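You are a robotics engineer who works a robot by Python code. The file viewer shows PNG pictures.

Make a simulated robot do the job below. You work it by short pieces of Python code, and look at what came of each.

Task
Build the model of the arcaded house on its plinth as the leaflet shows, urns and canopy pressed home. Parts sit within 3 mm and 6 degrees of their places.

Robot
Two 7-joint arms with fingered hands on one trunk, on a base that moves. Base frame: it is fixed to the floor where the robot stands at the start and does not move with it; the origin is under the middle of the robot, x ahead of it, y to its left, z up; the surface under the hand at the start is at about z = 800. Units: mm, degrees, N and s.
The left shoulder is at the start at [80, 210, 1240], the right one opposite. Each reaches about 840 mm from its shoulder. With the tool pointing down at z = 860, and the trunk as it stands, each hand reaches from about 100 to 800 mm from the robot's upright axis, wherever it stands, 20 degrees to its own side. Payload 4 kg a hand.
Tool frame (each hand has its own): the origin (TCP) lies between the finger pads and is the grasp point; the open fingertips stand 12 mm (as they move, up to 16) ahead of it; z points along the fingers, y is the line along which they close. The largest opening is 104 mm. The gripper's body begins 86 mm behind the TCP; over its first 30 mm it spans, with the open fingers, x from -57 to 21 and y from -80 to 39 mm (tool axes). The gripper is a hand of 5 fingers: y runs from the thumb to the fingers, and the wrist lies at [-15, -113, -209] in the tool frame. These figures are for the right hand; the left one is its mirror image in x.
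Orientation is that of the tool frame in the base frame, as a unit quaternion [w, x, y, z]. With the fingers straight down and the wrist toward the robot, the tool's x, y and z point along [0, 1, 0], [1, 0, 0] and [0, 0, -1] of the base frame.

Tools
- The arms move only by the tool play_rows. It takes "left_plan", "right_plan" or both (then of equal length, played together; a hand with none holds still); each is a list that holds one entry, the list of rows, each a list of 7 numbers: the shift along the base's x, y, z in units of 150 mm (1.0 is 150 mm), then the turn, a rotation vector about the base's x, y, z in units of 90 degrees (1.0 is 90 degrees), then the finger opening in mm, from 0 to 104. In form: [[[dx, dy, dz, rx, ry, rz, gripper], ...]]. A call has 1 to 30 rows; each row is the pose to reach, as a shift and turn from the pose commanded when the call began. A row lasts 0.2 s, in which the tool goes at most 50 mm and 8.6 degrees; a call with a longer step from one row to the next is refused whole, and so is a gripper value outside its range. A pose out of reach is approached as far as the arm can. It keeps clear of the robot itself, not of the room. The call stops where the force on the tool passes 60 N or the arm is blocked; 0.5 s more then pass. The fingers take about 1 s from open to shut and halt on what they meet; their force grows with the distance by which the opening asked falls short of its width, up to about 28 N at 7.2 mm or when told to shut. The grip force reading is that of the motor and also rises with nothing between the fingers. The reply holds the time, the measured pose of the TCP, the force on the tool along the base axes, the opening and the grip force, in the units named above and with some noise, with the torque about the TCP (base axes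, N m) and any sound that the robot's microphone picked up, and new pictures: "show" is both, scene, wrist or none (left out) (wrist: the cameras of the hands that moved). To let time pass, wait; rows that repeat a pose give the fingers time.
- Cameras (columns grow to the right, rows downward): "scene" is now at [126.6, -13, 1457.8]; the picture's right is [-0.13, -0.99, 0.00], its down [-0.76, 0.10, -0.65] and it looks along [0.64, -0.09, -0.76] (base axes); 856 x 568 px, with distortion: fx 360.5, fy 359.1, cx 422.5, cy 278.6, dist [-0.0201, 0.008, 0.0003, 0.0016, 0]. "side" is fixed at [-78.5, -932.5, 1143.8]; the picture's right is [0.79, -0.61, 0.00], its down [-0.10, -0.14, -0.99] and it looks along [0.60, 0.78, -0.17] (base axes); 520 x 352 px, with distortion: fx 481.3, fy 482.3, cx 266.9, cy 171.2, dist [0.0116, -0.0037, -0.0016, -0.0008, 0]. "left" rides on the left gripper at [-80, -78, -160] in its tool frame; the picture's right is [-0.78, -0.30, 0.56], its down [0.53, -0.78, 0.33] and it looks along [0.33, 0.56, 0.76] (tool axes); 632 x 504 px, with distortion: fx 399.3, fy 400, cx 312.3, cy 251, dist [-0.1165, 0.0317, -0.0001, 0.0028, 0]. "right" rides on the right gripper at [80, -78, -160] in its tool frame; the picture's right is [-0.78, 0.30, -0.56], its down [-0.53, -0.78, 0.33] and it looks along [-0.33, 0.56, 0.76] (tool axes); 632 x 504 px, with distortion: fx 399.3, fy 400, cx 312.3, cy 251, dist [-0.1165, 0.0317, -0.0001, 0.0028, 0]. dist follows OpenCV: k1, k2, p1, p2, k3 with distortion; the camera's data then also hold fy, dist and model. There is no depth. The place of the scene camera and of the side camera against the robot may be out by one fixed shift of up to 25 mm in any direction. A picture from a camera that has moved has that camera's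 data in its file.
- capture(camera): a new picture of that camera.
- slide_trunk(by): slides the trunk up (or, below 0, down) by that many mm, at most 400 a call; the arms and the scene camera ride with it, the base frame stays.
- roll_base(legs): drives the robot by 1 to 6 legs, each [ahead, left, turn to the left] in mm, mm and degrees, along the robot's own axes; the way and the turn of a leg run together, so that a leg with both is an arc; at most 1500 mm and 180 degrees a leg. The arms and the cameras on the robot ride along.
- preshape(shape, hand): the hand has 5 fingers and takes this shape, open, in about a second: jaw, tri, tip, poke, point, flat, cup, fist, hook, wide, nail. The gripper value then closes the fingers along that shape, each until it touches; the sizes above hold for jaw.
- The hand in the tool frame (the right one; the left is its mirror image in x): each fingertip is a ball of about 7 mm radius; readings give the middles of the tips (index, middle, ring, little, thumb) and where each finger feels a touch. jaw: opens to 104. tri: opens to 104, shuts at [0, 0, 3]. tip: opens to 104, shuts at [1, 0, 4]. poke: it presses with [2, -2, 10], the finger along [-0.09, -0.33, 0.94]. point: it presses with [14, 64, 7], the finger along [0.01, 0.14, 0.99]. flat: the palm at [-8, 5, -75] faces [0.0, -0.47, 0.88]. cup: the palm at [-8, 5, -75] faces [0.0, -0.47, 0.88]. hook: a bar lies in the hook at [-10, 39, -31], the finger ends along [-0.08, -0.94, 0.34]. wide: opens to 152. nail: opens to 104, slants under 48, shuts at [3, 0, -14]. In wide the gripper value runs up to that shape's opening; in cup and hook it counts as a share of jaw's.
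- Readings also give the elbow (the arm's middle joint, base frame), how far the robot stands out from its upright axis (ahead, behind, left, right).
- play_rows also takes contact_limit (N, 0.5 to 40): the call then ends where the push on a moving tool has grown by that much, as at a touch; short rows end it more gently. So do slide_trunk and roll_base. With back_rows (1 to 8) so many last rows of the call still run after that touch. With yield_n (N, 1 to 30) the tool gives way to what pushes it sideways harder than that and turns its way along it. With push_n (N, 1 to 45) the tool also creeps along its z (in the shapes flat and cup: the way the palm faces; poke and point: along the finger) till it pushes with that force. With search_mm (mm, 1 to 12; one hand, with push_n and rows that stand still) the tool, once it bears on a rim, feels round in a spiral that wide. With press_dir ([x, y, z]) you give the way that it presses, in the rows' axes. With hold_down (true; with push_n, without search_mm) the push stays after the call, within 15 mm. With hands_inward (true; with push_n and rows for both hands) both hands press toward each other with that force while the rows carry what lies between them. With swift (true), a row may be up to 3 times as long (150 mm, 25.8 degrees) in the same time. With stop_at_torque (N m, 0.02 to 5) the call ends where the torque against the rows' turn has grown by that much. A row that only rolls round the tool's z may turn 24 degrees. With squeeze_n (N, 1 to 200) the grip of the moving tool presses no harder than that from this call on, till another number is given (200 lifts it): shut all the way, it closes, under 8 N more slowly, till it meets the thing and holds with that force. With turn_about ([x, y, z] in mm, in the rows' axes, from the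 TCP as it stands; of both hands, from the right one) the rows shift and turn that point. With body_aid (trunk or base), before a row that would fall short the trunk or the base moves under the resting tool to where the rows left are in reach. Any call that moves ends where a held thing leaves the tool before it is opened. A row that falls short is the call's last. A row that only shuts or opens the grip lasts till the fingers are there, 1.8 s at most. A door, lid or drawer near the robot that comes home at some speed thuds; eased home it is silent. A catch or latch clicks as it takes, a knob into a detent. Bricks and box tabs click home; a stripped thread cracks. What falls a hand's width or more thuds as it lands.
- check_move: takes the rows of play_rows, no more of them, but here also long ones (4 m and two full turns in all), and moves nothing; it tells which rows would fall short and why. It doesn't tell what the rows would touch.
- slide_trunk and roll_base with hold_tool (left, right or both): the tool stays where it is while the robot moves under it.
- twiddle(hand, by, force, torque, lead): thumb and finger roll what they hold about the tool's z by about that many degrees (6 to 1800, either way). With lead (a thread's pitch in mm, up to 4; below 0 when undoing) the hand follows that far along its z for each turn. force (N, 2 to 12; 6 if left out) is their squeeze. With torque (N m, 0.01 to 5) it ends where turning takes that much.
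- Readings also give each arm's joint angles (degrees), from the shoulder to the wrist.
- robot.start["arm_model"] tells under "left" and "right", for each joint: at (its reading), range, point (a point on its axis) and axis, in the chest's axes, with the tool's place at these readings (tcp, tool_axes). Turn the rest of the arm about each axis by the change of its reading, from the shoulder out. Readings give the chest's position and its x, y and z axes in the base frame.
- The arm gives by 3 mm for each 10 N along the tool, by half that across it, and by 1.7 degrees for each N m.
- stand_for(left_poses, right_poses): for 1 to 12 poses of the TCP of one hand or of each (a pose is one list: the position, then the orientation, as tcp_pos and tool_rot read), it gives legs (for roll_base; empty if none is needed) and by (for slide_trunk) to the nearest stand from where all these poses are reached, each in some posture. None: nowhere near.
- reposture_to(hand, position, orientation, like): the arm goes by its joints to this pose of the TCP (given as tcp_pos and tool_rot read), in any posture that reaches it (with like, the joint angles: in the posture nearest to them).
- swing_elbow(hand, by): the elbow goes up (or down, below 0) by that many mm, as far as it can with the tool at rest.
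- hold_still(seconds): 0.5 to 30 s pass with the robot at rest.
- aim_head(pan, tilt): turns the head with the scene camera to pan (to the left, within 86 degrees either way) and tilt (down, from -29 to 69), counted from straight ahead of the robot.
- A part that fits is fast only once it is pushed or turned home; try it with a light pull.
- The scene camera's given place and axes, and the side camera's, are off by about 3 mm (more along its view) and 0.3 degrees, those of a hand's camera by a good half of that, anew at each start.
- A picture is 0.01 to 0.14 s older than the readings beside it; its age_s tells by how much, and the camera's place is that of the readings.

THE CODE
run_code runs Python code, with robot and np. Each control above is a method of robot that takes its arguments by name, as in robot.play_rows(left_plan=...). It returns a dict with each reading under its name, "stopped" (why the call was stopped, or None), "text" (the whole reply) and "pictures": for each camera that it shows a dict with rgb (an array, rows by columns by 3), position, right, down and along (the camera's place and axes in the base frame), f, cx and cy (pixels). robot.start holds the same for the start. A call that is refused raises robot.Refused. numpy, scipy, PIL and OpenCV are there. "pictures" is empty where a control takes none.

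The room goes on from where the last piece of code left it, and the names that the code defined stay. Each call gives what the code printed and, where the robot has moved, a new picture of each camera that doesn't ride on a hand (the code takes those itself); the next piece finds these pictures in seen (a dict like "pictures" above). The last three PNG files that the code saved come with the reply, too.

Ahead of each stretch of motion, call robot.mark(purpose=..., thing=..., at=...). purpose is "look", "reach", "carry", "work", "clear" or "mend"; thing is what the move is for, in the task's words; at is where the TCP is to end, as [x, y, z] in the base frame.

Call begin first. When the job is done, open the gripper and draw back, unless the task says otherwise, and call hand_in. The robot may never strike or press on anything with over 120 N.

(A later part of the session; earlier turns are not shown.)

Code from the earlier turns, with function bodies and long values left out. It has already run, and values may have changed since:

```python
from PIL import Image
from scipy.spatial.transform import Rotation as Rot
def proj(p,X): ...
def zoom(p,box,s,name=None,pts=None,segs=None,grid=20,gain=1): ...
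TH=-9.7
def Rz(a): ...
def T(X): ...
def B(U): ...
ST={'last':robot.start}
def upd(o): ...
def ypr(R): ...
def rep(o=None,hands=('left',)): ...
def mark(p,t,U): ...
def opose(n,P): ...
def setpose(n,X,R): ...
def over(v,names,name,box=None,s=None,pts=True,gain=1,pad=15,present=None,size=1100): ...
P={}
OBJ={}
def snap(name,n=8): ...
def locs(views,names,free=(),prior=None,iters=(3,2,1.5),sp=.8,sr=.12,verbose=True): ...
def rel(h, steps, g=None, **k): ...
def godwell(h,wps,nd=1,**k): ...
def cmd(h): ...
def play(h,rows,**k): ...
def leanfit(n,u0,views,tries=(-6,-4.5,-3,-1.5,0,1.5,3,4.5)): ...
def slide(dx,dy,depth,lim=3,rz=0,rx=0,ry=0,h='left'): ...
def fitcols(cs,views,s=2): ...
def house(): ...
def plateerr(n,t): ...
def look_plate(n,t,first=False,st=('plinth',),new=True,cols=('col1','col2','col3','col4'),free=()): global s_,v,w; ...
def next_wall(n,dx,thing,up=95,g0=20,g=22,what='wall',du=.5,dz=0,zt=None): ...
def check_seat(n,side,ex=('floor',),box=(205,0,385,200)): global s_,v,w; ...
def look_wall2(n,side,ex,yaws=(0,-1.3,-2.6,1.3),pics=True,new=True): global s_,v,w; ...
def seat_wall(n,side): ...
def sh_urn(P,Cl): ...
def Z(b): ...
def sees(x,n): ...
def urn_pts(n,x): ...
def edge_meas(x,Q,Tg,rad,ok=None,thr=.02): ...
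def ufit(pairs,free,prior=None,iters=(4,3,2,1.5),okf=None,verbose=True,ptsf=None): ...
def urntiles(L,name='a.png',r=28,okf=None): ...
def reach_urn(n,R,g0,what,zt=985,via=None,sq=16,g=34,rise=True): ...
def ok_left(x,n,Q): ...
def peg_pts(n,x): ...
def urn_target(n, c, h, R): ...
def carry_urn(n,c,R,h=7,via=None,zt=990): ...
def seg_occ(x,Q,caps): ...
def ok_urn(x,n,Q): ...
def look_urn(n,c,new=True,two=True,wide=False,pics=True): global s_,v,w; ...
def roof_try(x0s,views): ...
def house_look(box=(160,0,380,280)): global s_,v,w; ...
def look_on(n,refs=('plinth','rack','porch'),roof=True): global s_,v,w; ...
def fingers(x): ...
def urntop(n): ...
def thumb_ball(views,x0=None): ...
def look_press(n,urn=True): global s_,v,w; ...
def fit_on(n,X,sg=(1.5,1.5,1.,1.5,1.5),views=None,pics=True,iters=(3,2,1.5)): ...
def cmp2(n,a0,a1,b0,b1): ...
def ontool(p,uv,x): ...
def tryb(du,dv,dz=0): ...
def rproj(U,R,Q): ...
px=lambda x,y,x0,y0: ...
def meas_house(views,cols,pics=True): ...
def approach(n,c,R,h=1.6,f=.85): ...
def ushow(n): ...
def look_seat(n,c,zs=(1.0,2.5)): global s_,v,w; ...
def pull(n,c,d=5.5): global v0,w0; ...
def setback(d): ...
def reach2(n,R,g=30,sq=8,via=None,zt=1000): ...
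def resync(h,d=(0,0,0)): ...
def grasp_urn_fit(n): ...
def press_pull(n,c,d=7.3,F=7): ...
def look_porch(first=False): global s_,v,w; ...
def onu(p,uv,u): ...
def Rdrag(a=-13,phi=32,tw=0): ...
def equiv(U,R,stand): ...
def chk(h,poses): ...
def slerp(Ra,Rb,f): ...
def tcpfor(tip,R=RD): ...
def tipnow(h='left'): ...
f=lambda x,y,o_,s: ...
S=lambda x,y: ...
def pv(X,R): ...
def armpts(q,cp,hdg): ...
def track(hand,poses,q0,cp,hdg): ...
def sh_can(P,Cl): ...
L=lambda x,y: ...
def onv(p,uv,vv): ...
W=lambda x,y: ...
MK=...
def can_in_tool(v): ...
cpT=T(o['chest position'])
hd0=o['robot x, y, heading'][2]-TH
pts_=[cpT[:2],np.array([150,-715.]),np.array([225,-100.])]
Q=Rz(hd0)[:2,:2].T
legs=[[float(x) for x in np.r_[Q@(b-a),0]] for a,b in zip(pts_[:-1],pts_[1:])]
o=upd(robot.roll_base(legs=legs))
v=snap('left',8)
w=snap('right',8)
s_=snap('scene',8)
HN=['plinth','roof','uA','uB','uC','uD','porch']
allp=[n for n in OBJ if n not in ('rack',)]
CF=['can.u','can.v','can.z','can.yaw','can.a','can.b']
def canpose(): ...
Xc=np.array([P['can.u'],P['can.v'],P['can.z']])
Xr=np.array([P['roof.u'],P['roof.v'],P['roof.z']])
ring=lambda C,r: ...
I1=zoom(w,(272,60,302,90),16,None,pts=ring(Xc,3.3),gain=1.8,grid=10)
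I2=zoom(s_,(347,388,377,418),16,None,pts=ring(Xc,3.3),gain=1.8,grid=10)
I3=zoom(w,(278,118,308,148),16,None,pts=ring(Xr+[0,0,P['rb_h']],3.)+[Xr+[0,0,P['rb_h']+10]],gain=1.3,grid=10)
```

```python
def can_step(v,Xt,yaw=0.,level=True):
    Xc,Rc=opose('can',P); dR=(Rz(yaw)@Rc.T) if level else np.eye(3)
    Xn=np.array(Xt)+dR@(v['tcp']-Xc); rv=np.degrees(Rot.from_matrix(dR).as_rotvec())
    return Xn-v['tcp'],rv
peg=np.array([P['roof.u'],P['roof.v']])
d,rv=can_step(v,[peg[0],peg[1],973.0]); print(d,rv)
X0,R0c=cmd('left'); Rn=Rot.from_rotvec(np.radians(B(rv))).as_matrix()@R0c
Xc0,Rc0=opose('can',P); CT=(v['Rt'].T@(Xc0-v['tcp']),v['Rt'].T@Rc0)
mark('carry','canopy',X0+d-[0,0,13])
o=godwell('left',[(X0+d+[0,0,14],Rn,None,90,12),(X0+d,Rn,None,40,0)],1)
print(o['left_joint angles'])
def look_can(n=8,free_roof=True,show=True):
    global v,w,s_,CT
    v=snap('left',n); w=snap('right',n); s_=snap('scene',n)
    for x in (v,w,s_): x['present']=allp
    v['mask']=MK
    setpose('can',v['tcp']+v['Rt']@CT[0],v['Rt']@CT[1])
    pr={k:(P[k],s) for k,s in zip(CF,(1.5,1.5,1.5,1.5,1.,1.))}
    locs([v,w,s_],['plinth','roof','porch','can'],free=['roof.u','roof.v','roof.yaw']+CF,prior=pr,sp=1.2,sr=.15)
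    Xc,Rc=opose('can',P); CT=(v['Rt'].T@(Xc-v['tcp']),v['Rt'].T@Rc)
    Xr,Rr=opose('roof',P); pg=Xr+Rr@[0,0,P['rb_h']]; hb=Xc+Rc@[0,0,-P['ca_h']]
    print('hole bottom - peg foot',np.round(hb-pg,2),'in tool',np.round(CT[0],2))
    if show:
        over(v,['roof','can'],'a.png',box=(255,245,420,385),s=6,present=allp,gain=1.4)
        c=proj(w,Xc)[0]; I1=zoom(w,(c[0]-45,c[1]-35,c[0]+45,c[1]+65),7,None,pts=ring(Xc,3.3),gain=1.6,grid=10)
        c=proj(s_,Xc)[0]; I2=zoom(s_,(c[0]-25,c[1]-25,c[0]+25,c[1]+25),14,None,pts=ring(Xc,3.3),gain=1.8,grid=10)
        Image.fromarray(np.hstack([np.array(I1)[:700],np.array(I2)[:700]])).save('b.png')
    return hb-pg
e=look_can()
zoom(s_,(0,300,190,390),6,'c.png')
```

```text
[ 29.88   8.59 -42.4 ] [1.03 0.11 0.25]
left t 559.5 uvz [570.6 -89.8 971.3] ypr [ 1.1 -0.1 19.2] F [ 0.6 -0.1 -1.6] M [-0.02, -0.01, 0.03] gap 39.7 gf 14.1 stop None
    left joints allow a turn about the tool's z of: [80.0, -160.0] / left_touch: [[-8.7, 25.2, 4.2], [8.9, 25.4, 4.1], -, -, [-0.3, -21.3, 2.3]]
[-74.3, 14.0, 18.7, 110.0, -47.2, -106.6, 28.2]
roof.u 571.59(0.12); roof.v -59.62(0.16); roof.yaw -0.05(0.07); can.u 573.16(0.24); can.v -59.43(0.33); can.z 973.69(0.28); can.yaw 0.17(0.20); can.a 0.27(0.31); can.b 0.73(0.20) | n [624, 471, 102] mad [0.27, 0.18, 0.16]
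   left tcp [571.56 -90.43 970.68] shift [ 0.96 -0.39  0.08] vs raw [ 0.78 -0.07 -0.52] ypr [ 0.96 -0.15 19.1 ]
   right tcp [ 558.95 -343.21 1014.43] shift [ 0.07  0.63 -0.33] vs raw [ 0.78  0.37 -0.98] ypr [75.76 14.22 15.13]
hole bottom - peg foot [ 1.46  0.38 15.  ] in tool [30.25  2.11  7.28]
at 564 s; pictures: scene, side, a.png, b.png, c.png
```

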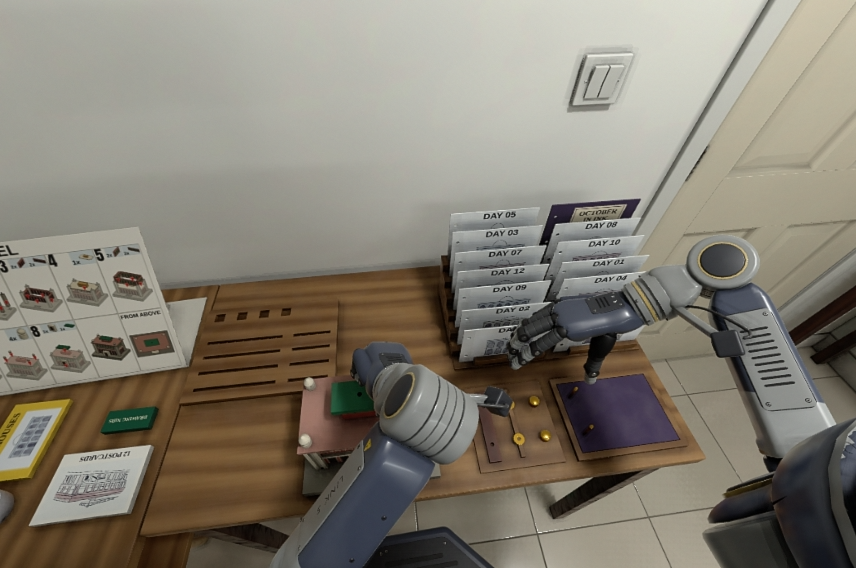

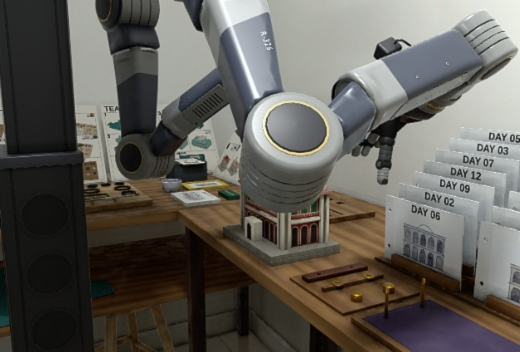

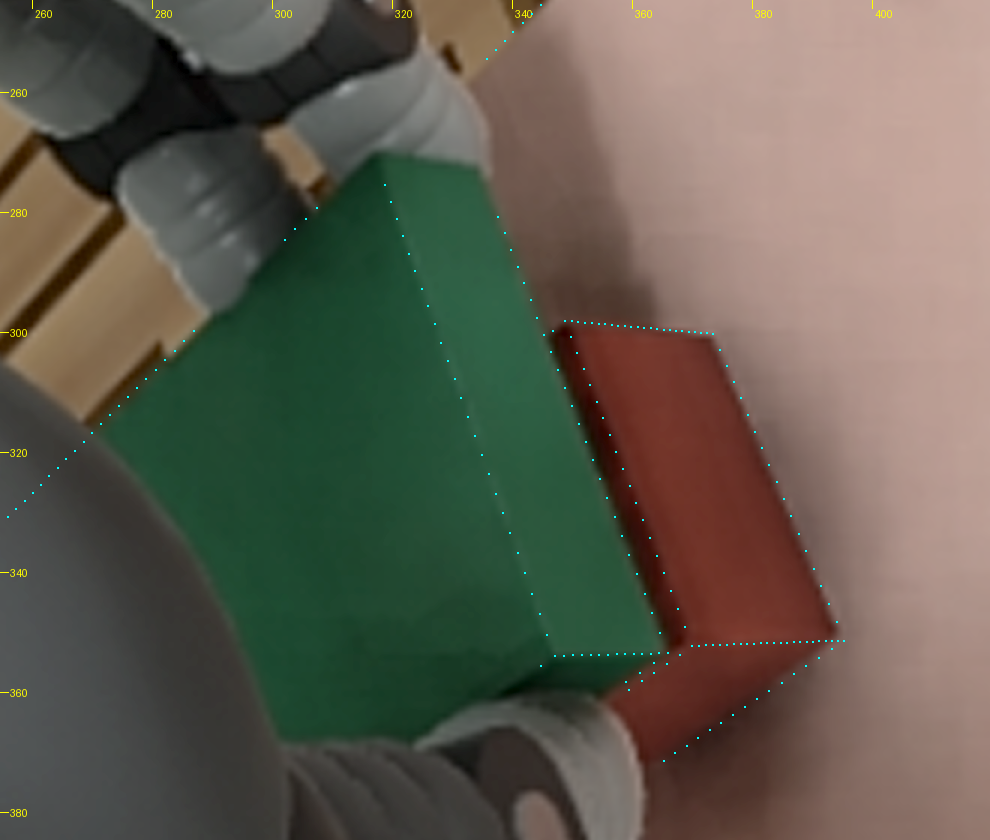

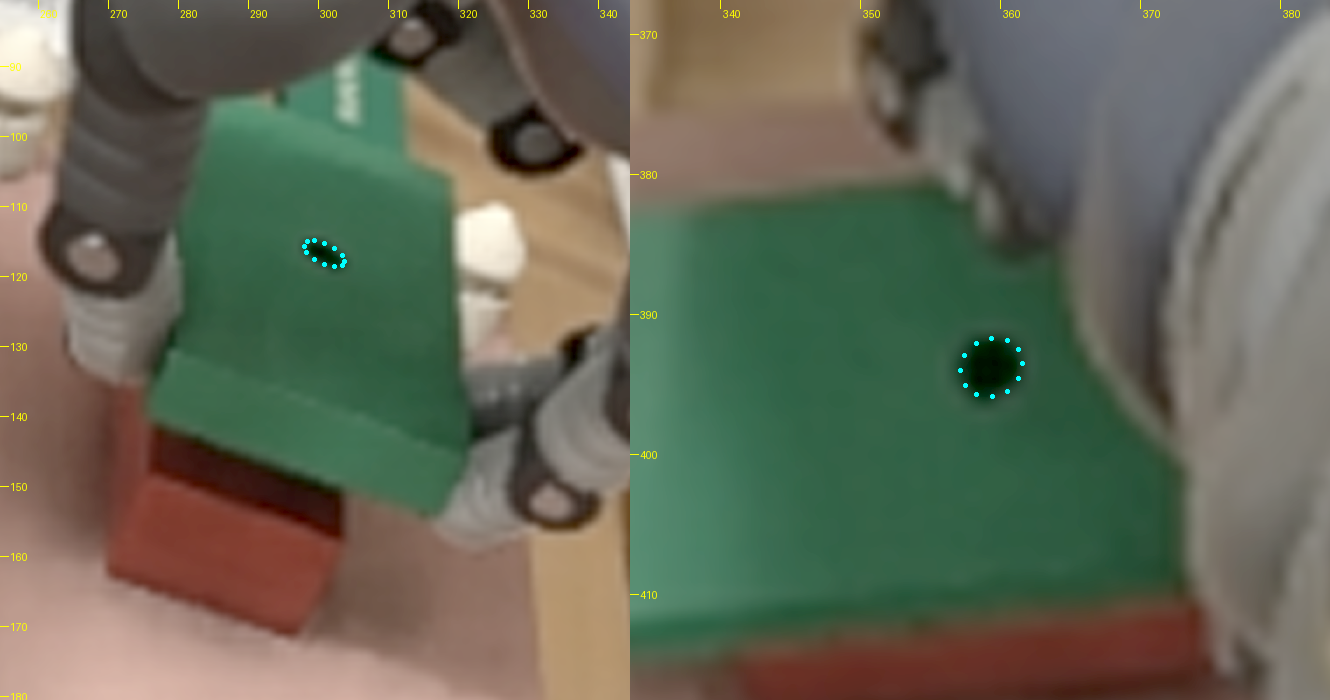

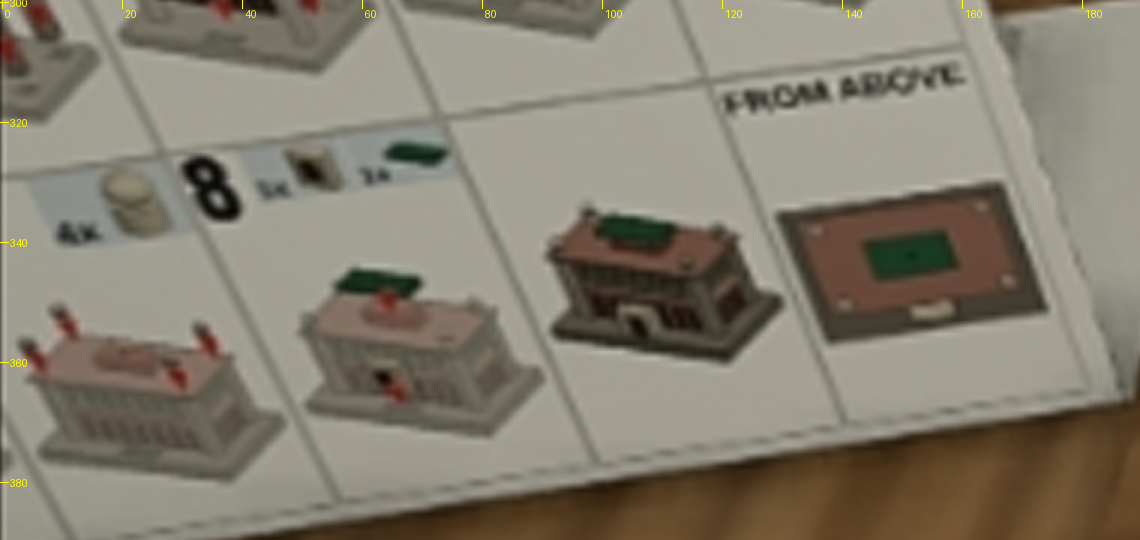

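```python
o=rel('left',[(-1.0,-.25,-1.2,-.2,0,0),(-1.5,-.4,-2.6,-.4,0,0),(-1.5,-.4,-3.2,-.4,0,0),(-1.5,-.4,-3.2,-.4,0,0)],contact_limit=2)
e=look_can()
```

```text
left t 566.7 uvz [568.2 -89.9 967. ] ypr [ 1.2 -0.  18.7] F [ 0.1  0.  -0.2] M [-0.05, 0.04, -0.02] gap 39.9 gf 13.7 stop None
    left joints allow a turn about the tool's z of: [80.0, -160.0] / left_touch: [[-7.9, 25.0, 3.7], [8.0, 25.5, 4.7], -, -, [-0.7, -21.6, 3.4]]
roof.u 571.47(0.12); roof.v -59.61(0.16); roof.yaw -0.03(0.07); can.u 570.68(0.25); can.v -58.79(0.34); can.z 969.31(0.27); can.yaw -0.11(0.21); can.a 0.43(0.36); can.b 0.08(0.19) | n [575, 458, 101] mad [0.23, 0.18, 0.19]
   left tcp [569.14 -89.75 966.5 ] shift [ 0.37 -0.08 -0.44] vs raw [ 0.5  -0.65 -0.4 ] ypr [ 0.99 -0.23 18.68]
   right tcp [ 558.74 -343.28 1014.55] shift [-0.21 -0.07  0.13] vs raw [ 0.58  0.25 -0.85] ypr [75.77 14.23 15.09]
hole bottom - peg foot [-0.93  0.88 10.62] in tool [30.21  2.06  7.24]
at 571 s; pictures: scene, side, a.png, b.png
```

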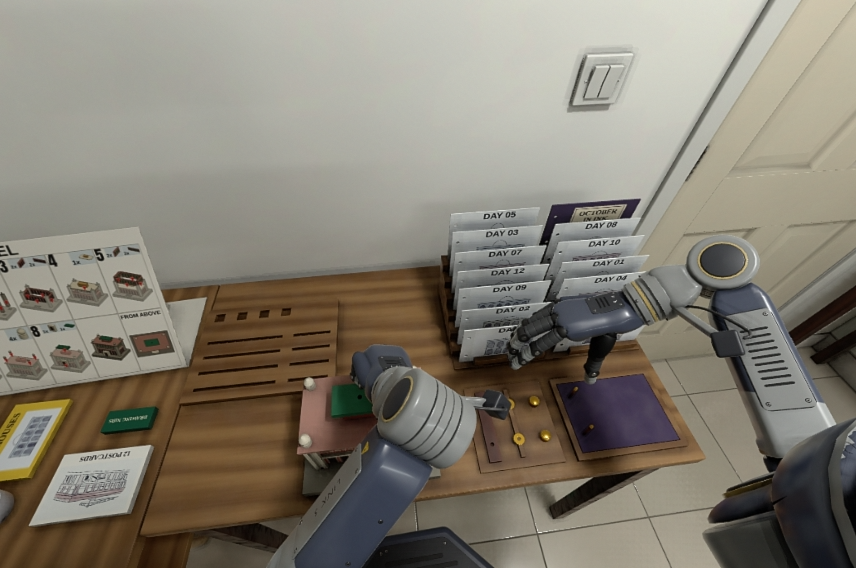

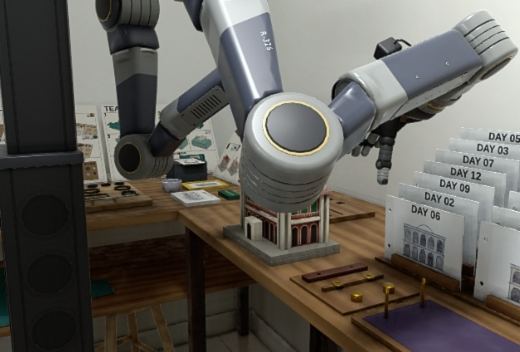

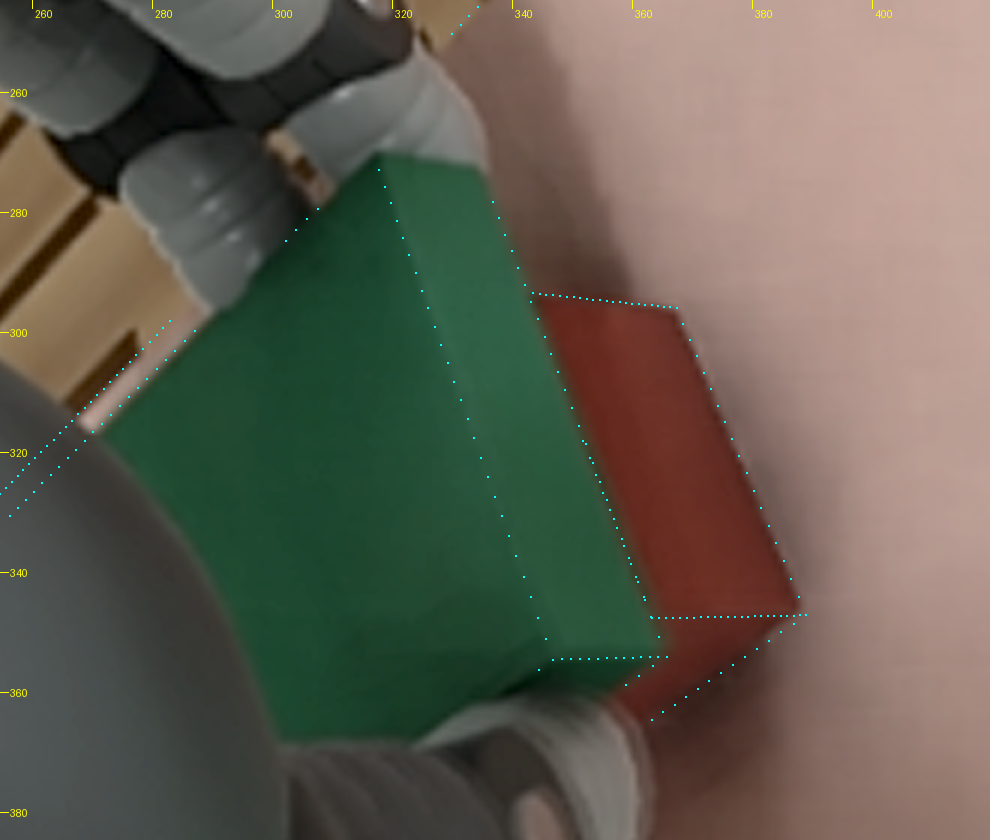

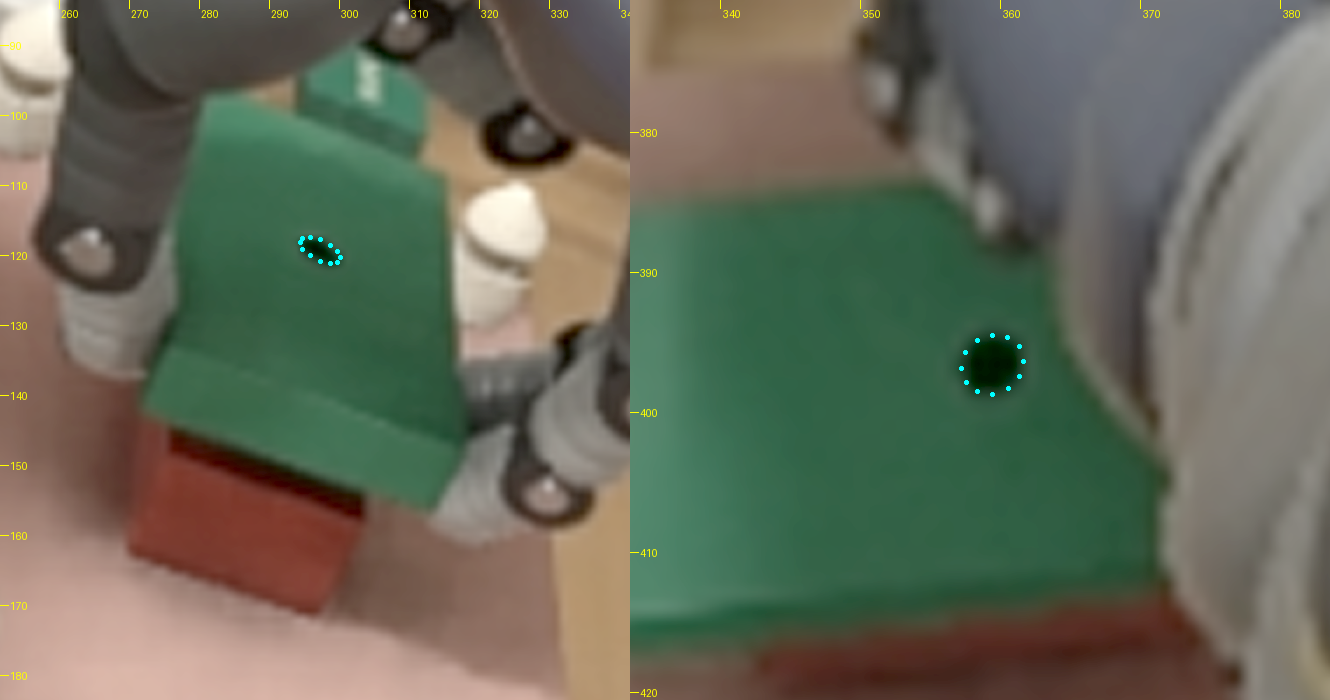

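```python
o=rel('left',[(.6,-.8,0),(.6,-.8,-.3),(.6,-.8,-1.2),(.6,-.8,-2.4),(.6,-.8,-3.6),(.6,-.8,-4.8),(.6,-.8,-5.5)],contact_limit=1.5)
e=look_can()
```

```text
left t 574.6 uvz [568.9 -91.7 962.7] ypr [ 0.9 -0.1 18.9] F [-0.3  0.7 -0.9] M [-0.01, 0.01, 0.0] gap 40.1 gf 14.5 stop None
    left joints allow a turn about the tool's z of: [80.0, -150.0] / left_touch: [[-8.4, 23.9, 4.0], [8.8, 25.2, 4.2], -, -, [-0.3, -20.6, 2.8]]
roof.u 571.46(0.12); roof.v -60.11(0.15); roof.yaw -0.06(0.06); can.u 571.51(0.23); can.v -60.79(0.32); can.z 964.74(0.28); can.yaw -0.49(0.19); can.a 0.63(0.31); can.b 0.38(0.19) | n [587, 431, 105] mad [0.2, 0.17, 0.16]
   left tcp [569.74 -91.75 961.57] shift [ 0.22 -0.39 -0.38] vs raw [ 0.18 -0.06 -0.88] ypr [ 0.95 -0.24 18.67]
   right tcp [ 558.82 -343.18 1014.43] shift [ 0.09  0.1  -0.13] vs raw [ 0.66  0.41 -0.97] ypr [75.78 14.23 15.08]
hole bottom - peg foot [-0.13 -0.56  6.06] in tool [30.31  2.28  6.88]
at 579 s; pictures: scene, side, a.png, b.png
```

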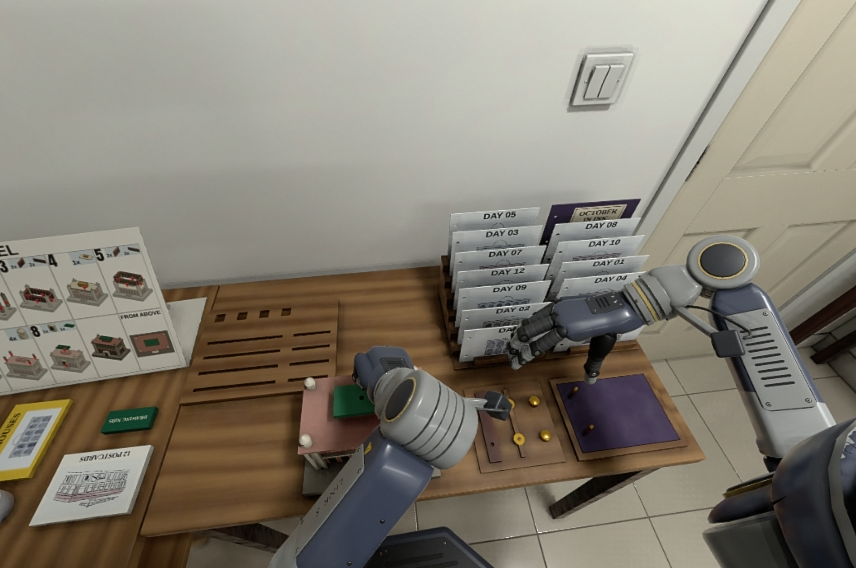

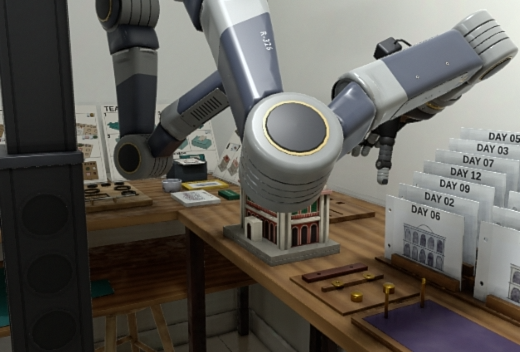

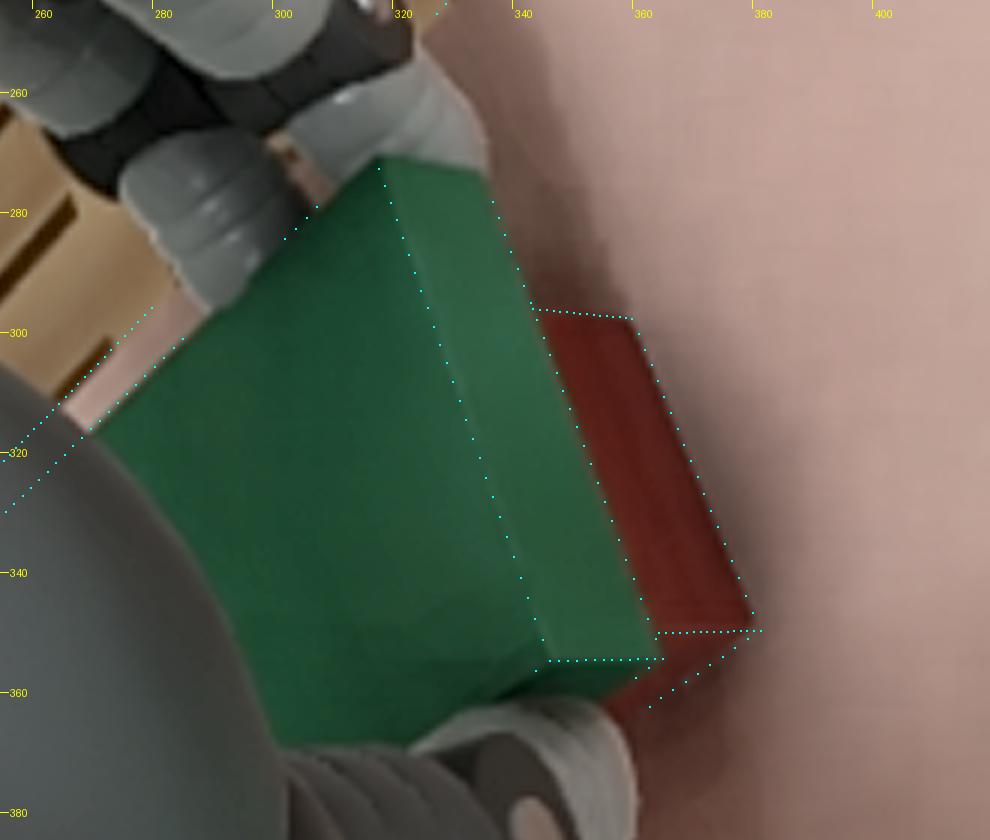

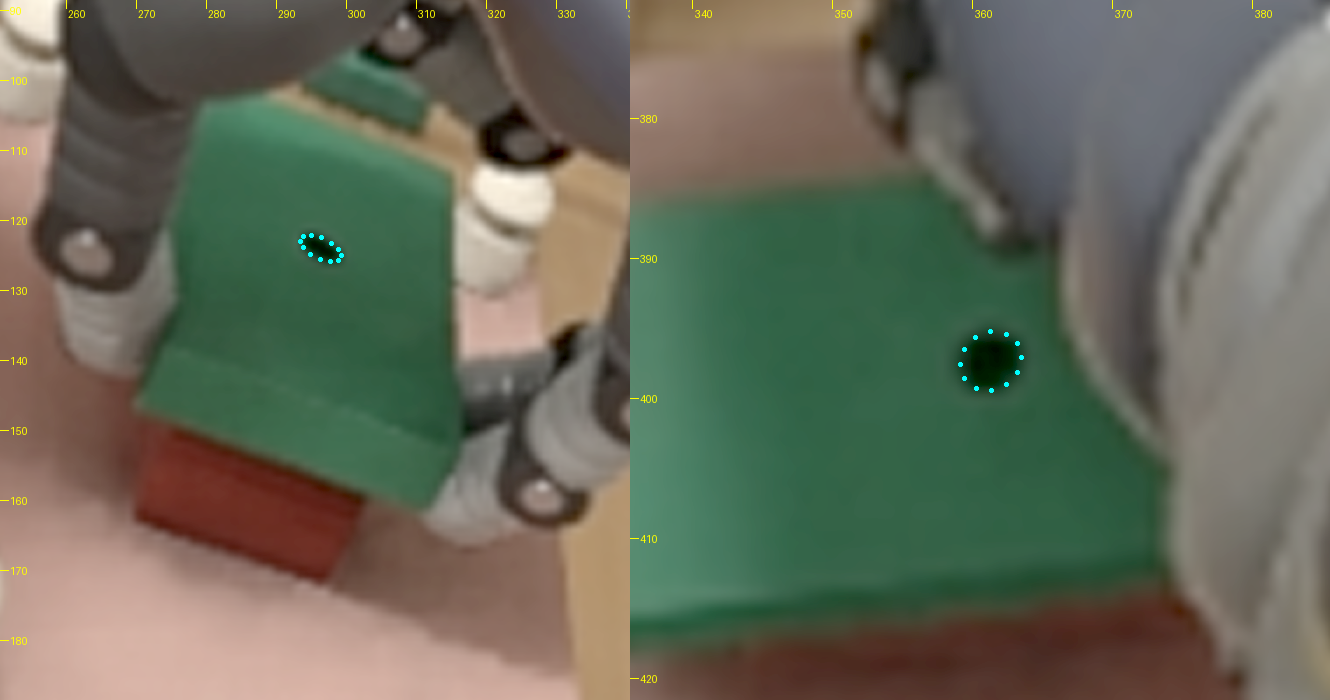

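```python
o=rel('left',[(0,.4,-1.0),(0,.5,-2.2),(0,.5,-3.4),(0,.5,-4.6),(0,.5,-5.6),(0,.5,-6.6)],contact_limit=2)
e=look_can()
```

```text
left t 583.0 uvz [568.8 -90.4 957.4] ypr [ 1.   0.  18.8] F [1.  0.6 0.6] M [0.02, -0.02, 0.01] gap 40.3 gf 14.7 stop stopped in row 6 (left hand): the force on the tool changed by as much as was asked; the commanded pose now lies on the row's line, as far along as the tool got
    left joints allow a turn about the tool's z of: [80.0, -150.0] / stopped in row 6 (left hand): the force on the tool changed by as much as was asked; the commanded pose now lies on the row's line, as far along as the tool got / left_touch: [[-8.2, 23.5, 4.0], [9.0, 25.2, 4.0], -, -, [0.0, -20.8, 2.7]]
roof.u 571.31(0.13); roof.v -59.79(0.16); roof.yaw -0.16(0.07); can.u 571.11(0.23); can.v -59.96(0.33); can.z 960.15(0.29); can.yaw -0.32(0.19); can.a 0.39(0.32); can.b 1.16(0.21) | n [582, 417, 103] mad [0.25, 0.18, 0.15]
   left tcp [569.44 -90.92 956.61] shift [ 0.45 -0.11 -0.7 ] vs raw [ 0.4  -0.17 -0.56] ypr [ 0.92 -0.13 18.64]
   right tcp [ 558.92 -343.16 1014.75] shift [0.1  0.02 0.32] vs raw [ 0.75  0.42 -0.65] ypr [75.78 14.18 15.09]
hole bottom - peg foot [-0.32  0.1   1.46] in tool [30.43  2.17  6.53]
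at 587 s; pictures: scene, side, a.png, b.png
```

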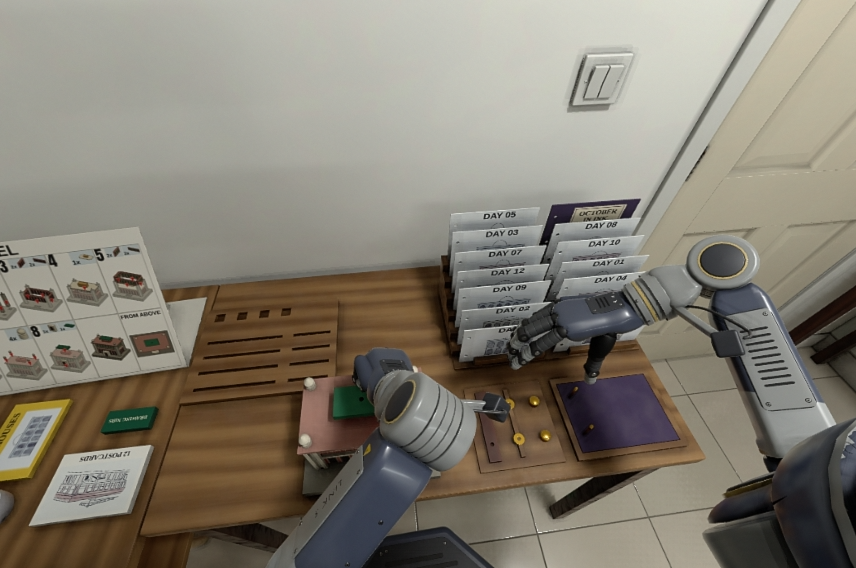

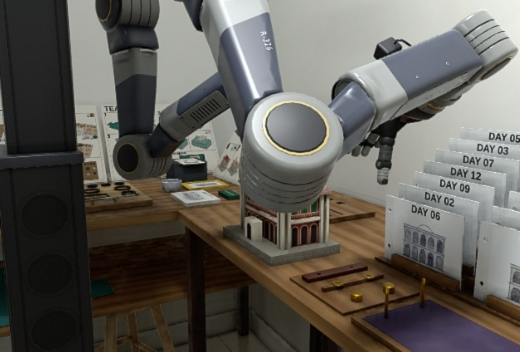

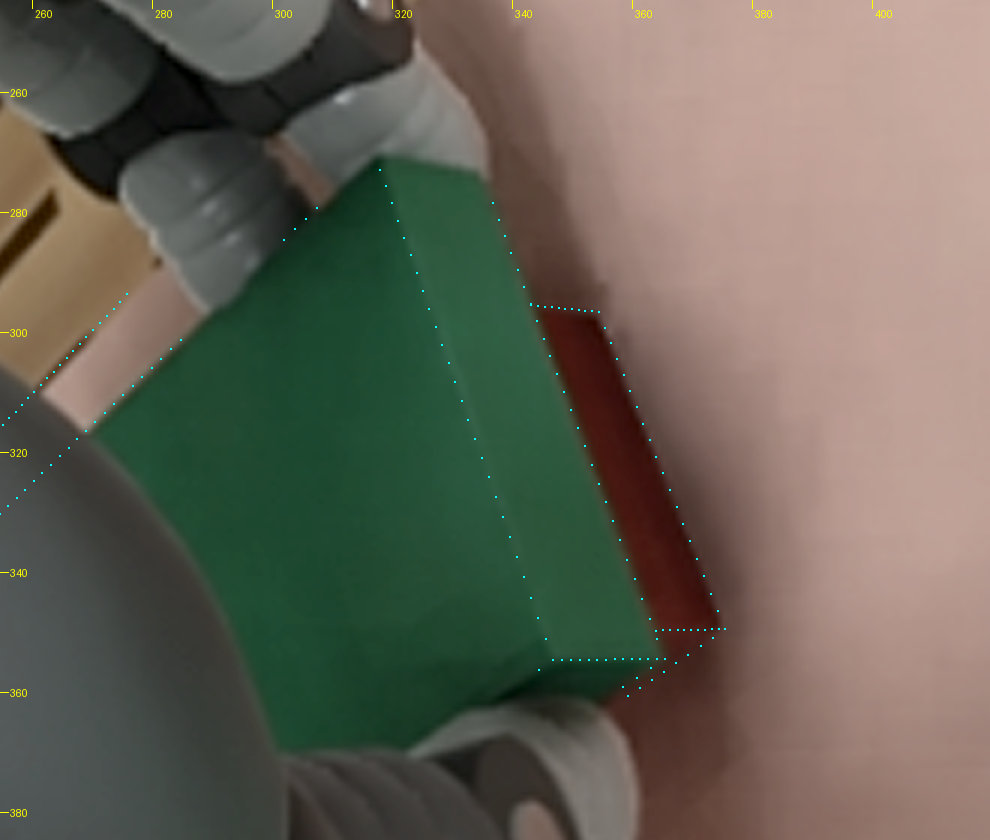

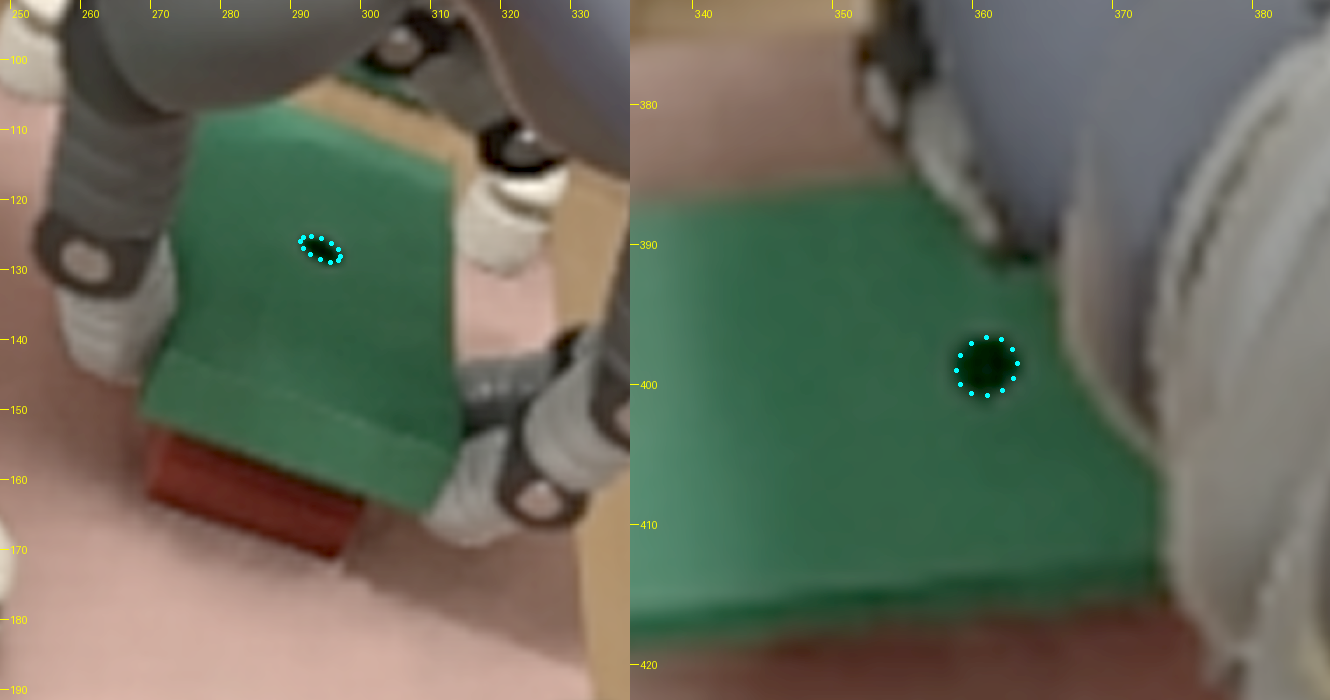

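```python
X0,R0c=cmd('left')
dR=Rot.from_rotvec(np.radians(B([-8.5,0,-1.0]))).as_matrix(); Rn=dR@R0c; Xn=X0+[1.2,30.4,1.7]
print(ypr(Rn),chk('left',[(Xn,Rn)])[:40])
mark('work','canopy',Xn)
rows=[np.r_[0,0,0,0,0,0,48],np.r_[B([.6,0,.3])/150,0,0,0,57]]
rv=Rot.from_matrix(dR).as_rotvec()/(np.pi/2)
for s in (.12,.38,.68,.9,1,1): rows.append(np.r_[B([.9+.3*s,30.4*s,.5+1.2*s])/150,rv*s,57])
o=play('left',rows); rep(o)
v=snap('left',8); w=snap('right',8); s_=snap('scene',8)
for x in (v,w,s_): x['present']=allp
v['mask']=[[(0,170),(215,178),(250,190),(295,200),(338,255),(330,275),(300,295),(262,278),(243,286),(268,312),(292,342),(303,372),(345,372),(375,385),(375,420),(340,435),(280,445),(200,440),(170,504),(0,504)]]
pr={k:(P[k],s) for k,s in zip(CF,(1,1,1,2,1.5,1.5))}
locs([v,w,s_],['plinth','roof','porch','can'],free=['roof.u','roof.v','roof.yaw']+CF,prior=pr,sp=1.2,sr=.15)
Xc,Rc=opose('can',P); print(np.round(v['tcp']+np.array(o['left_fingertips'])@v['Rt'].T-Xc,1))
over(v,['roof','can'],'a.png',box=(240,200,460,440),s=4,present=allp,gain=1.4)
zoom(w,(240,70,350,190),7,'b.png',gain=1.4)
```

```text
[ 0.26 -0.11 10.31] every row is in reach
left fingertips at
left t 591.7 uvz [570.3 -58.5 960.1] ypr [ 0.2  0.2 10. ] F [-0.3 -0.5 -0.4] M [-0.04, 0.0, 0.0] gap 56.9 gf 0.1 stop None
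    left joints allow a turn about the tool's z of: [80.0, -180.0]
roof.u 571.33(0.12); roof.v -60.32(0.15); roof.yaw -0.09(0.07); can.u 571.15(0.18); can.v -59.99(0.22); can.z 960.12(0.23); can.yaw -0.44(0.13); can.a -0.54(0.28); can.b 0.04(0.17) | n [495, 495, 30] mad [0.27, 0.21, 0.09]
   left tcp [570.79 -59.92 959.16] shift [ 0.2  -0.62  0.02] vs raw [ 0.32 -1.42 -0.05] ypr [ 0.24  0.   10.22]
   right tcp [ 558.94 -343.61 1014.48] shift [ 0.02 -0.45 -0.27] vs raw [ 0.78 -0.08 -0.97] ypr [75.77 14.26 15.12]
[[ 35.7  -8.3  -6.8]
 [ 35.4   9.8  -3.2]
 [ -7.3  14.5  58.6]
 [ -8.4  24.4  66. ]
 [-36.7  -0.6  -3.9]]
at 596 s; pictures: scene, side, a.png, b.png
```

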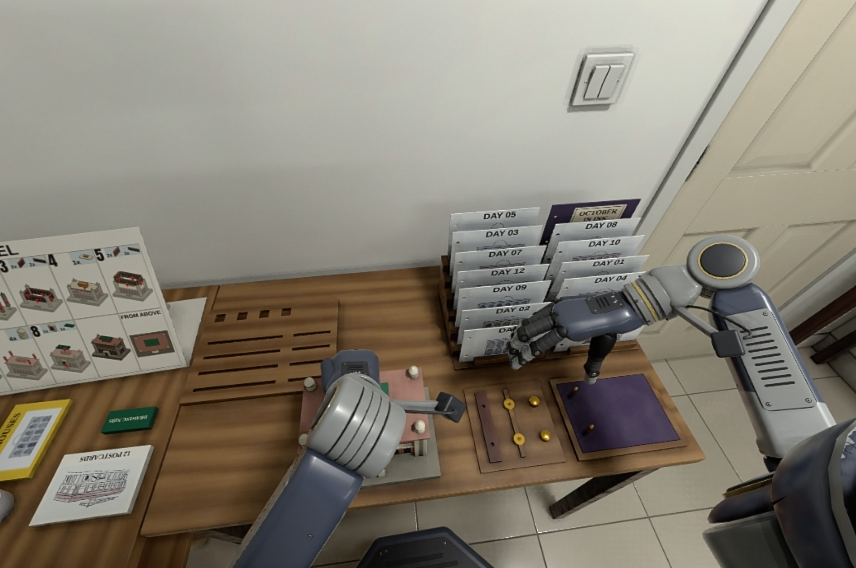

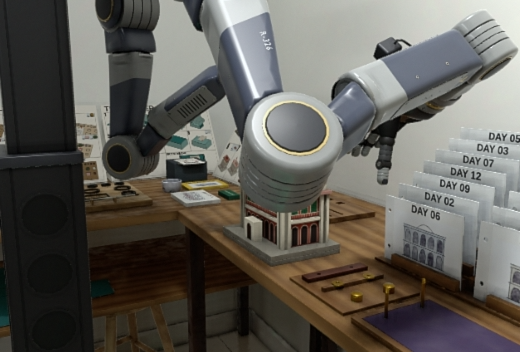

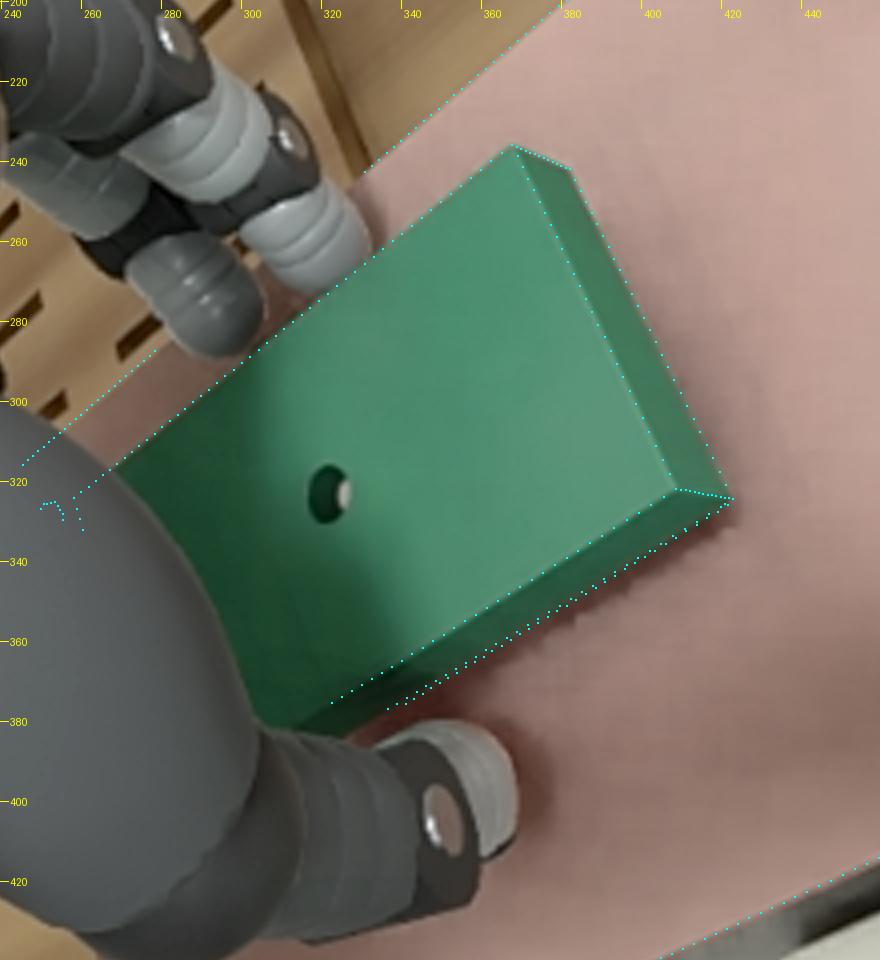

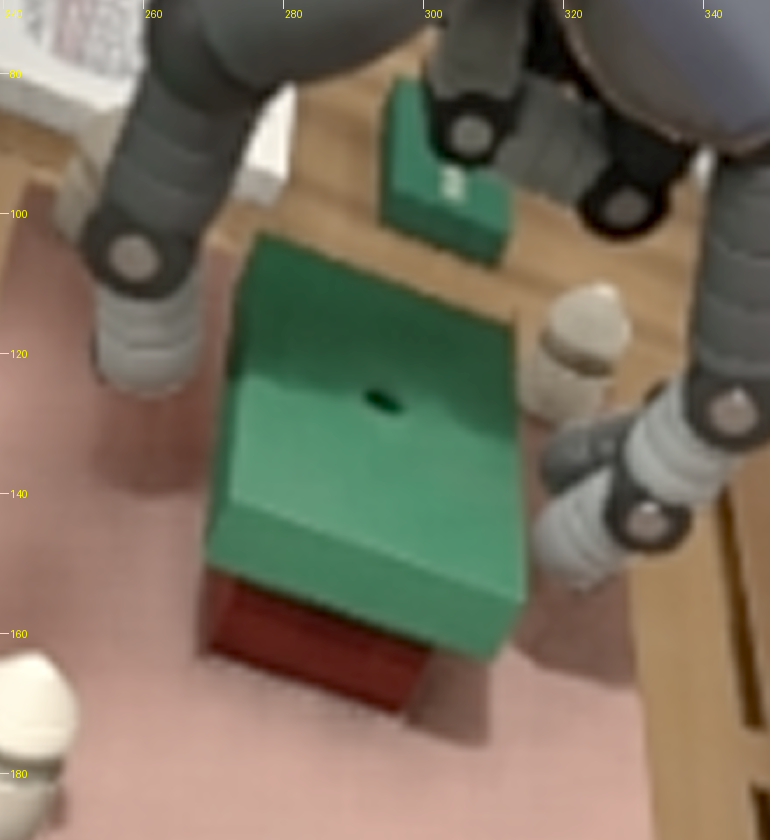

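```python
rows=[np.r_[B([0,0,-.6])/150,0,0,0,52],np.r_[B([0,0,-1])/150,0,0,0,47],np.r_[B([0,0,-1])/150,0,0,0,43]]+[np.r_[B([0,0,-1])/150,0,0,0,30]]*3
o=play('left',rows,squeeze_n=20); rep(o)
MK2=[[(0,170),(215,178),(250,190),(295,200),(340,262),(332,280),(300,300),(262,278),(243,286),(268,312),(292,342),(303,365),(345,355),(370,368),(372,405),(340,430),(280,445),(200,440),(170,504),(0,504)]]
def look2(n=8,mk=None):
    global v,w,s_
    v=snap('left',n); w=snap('right',n); s_=snap('scene',n)
    for x in (v,w,s_): x['present']=allp
    v['mask']=mk or MK2
    pr={k:(P[k],s) for k,s in zip(CF,(1.5,1.5,2,2,1.5,1.5))}; pr.update({'roof.z':(927.05,2),'roof.a':(0,1),'roof.b':(0,1)})
    locs([v,w,s_],['plinth','roof','porch','can'],free=['roof.u','roof.v','roof.z','roof.yaw','roof.a','roof.b']+CF,prior=pr,sp=1.2,sr=.15)
    Xc,Rc=opose('can',P); Xr,Rr=opose('roof',P); pg=Xr+Rr@[0,0,P['rb_h']]; hb=Xc+Rc@[0,0,-P['ca_h']]
    print('hole bottom - peg foot',np.round(hb-pg,2),'can-tcp',np.round(Xc-v['tcp'],2))
    over(v,['roof','can'],'a.png',box=(240,200,460,440),s=4,present=allp,gain=1.4)
    zoom(w,(200,70,350,230),6,'b.png',gain=1.4)
look2()
```

```text
left t 600.2 uvz [570.3 -60.5 957. ] ypr [ 0.2  0.2 10.2] F [-0.2 -0.5  0. ] M [-0.02, -0.0, -0.03] gap 40.0 gf 19.8 stop None
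    left joints allow a turn about the tool's z of: [80.0, -180.0] / left_mean force: [-0.17, -0.19, 0.07] / left_touch: [[-9.0, 24.0, 4.0], [9.6, 24.1, 3.0], -, -, [0.1, -23.0, 2.3]]
roof.u 571.42(0.13); roof.v -60.42(0.17); roof.z 926.97(0.29); roof.yaw -0.10(0.07); roof.a 0.39(0.18); roof.b -0.07(0.14); can.u 571.43(0.20); can.v -60.47(0.25); can.z 960.97(0.30); can.yaw 0.14(0.16); can.a -0.56(0.30); can.b 0.78(0.18) | n [529, 456, 29] mad [0.25, 0.22, 0.09]
   left tcp [570.63 -59.98 957.35] shift [ 0.24  0.3  -0.35] vs raw [ 0.55  0.46 -0.03] ypr [ 0.27 -0.05 10.26]
   right tcp [ 559.08 -343.52 1014.54] shift [0.14 0.08 0.05] vs raw [ 0.91  0.06 -0.92] ypr [75.77 14.24 15.14]
hole bottom - peg foot [-0.02  0.09  2.37] can-tcp [ 0.79 -0.49  3.62]
at 604 s; pictures: scene, side, a.png, b.png
```

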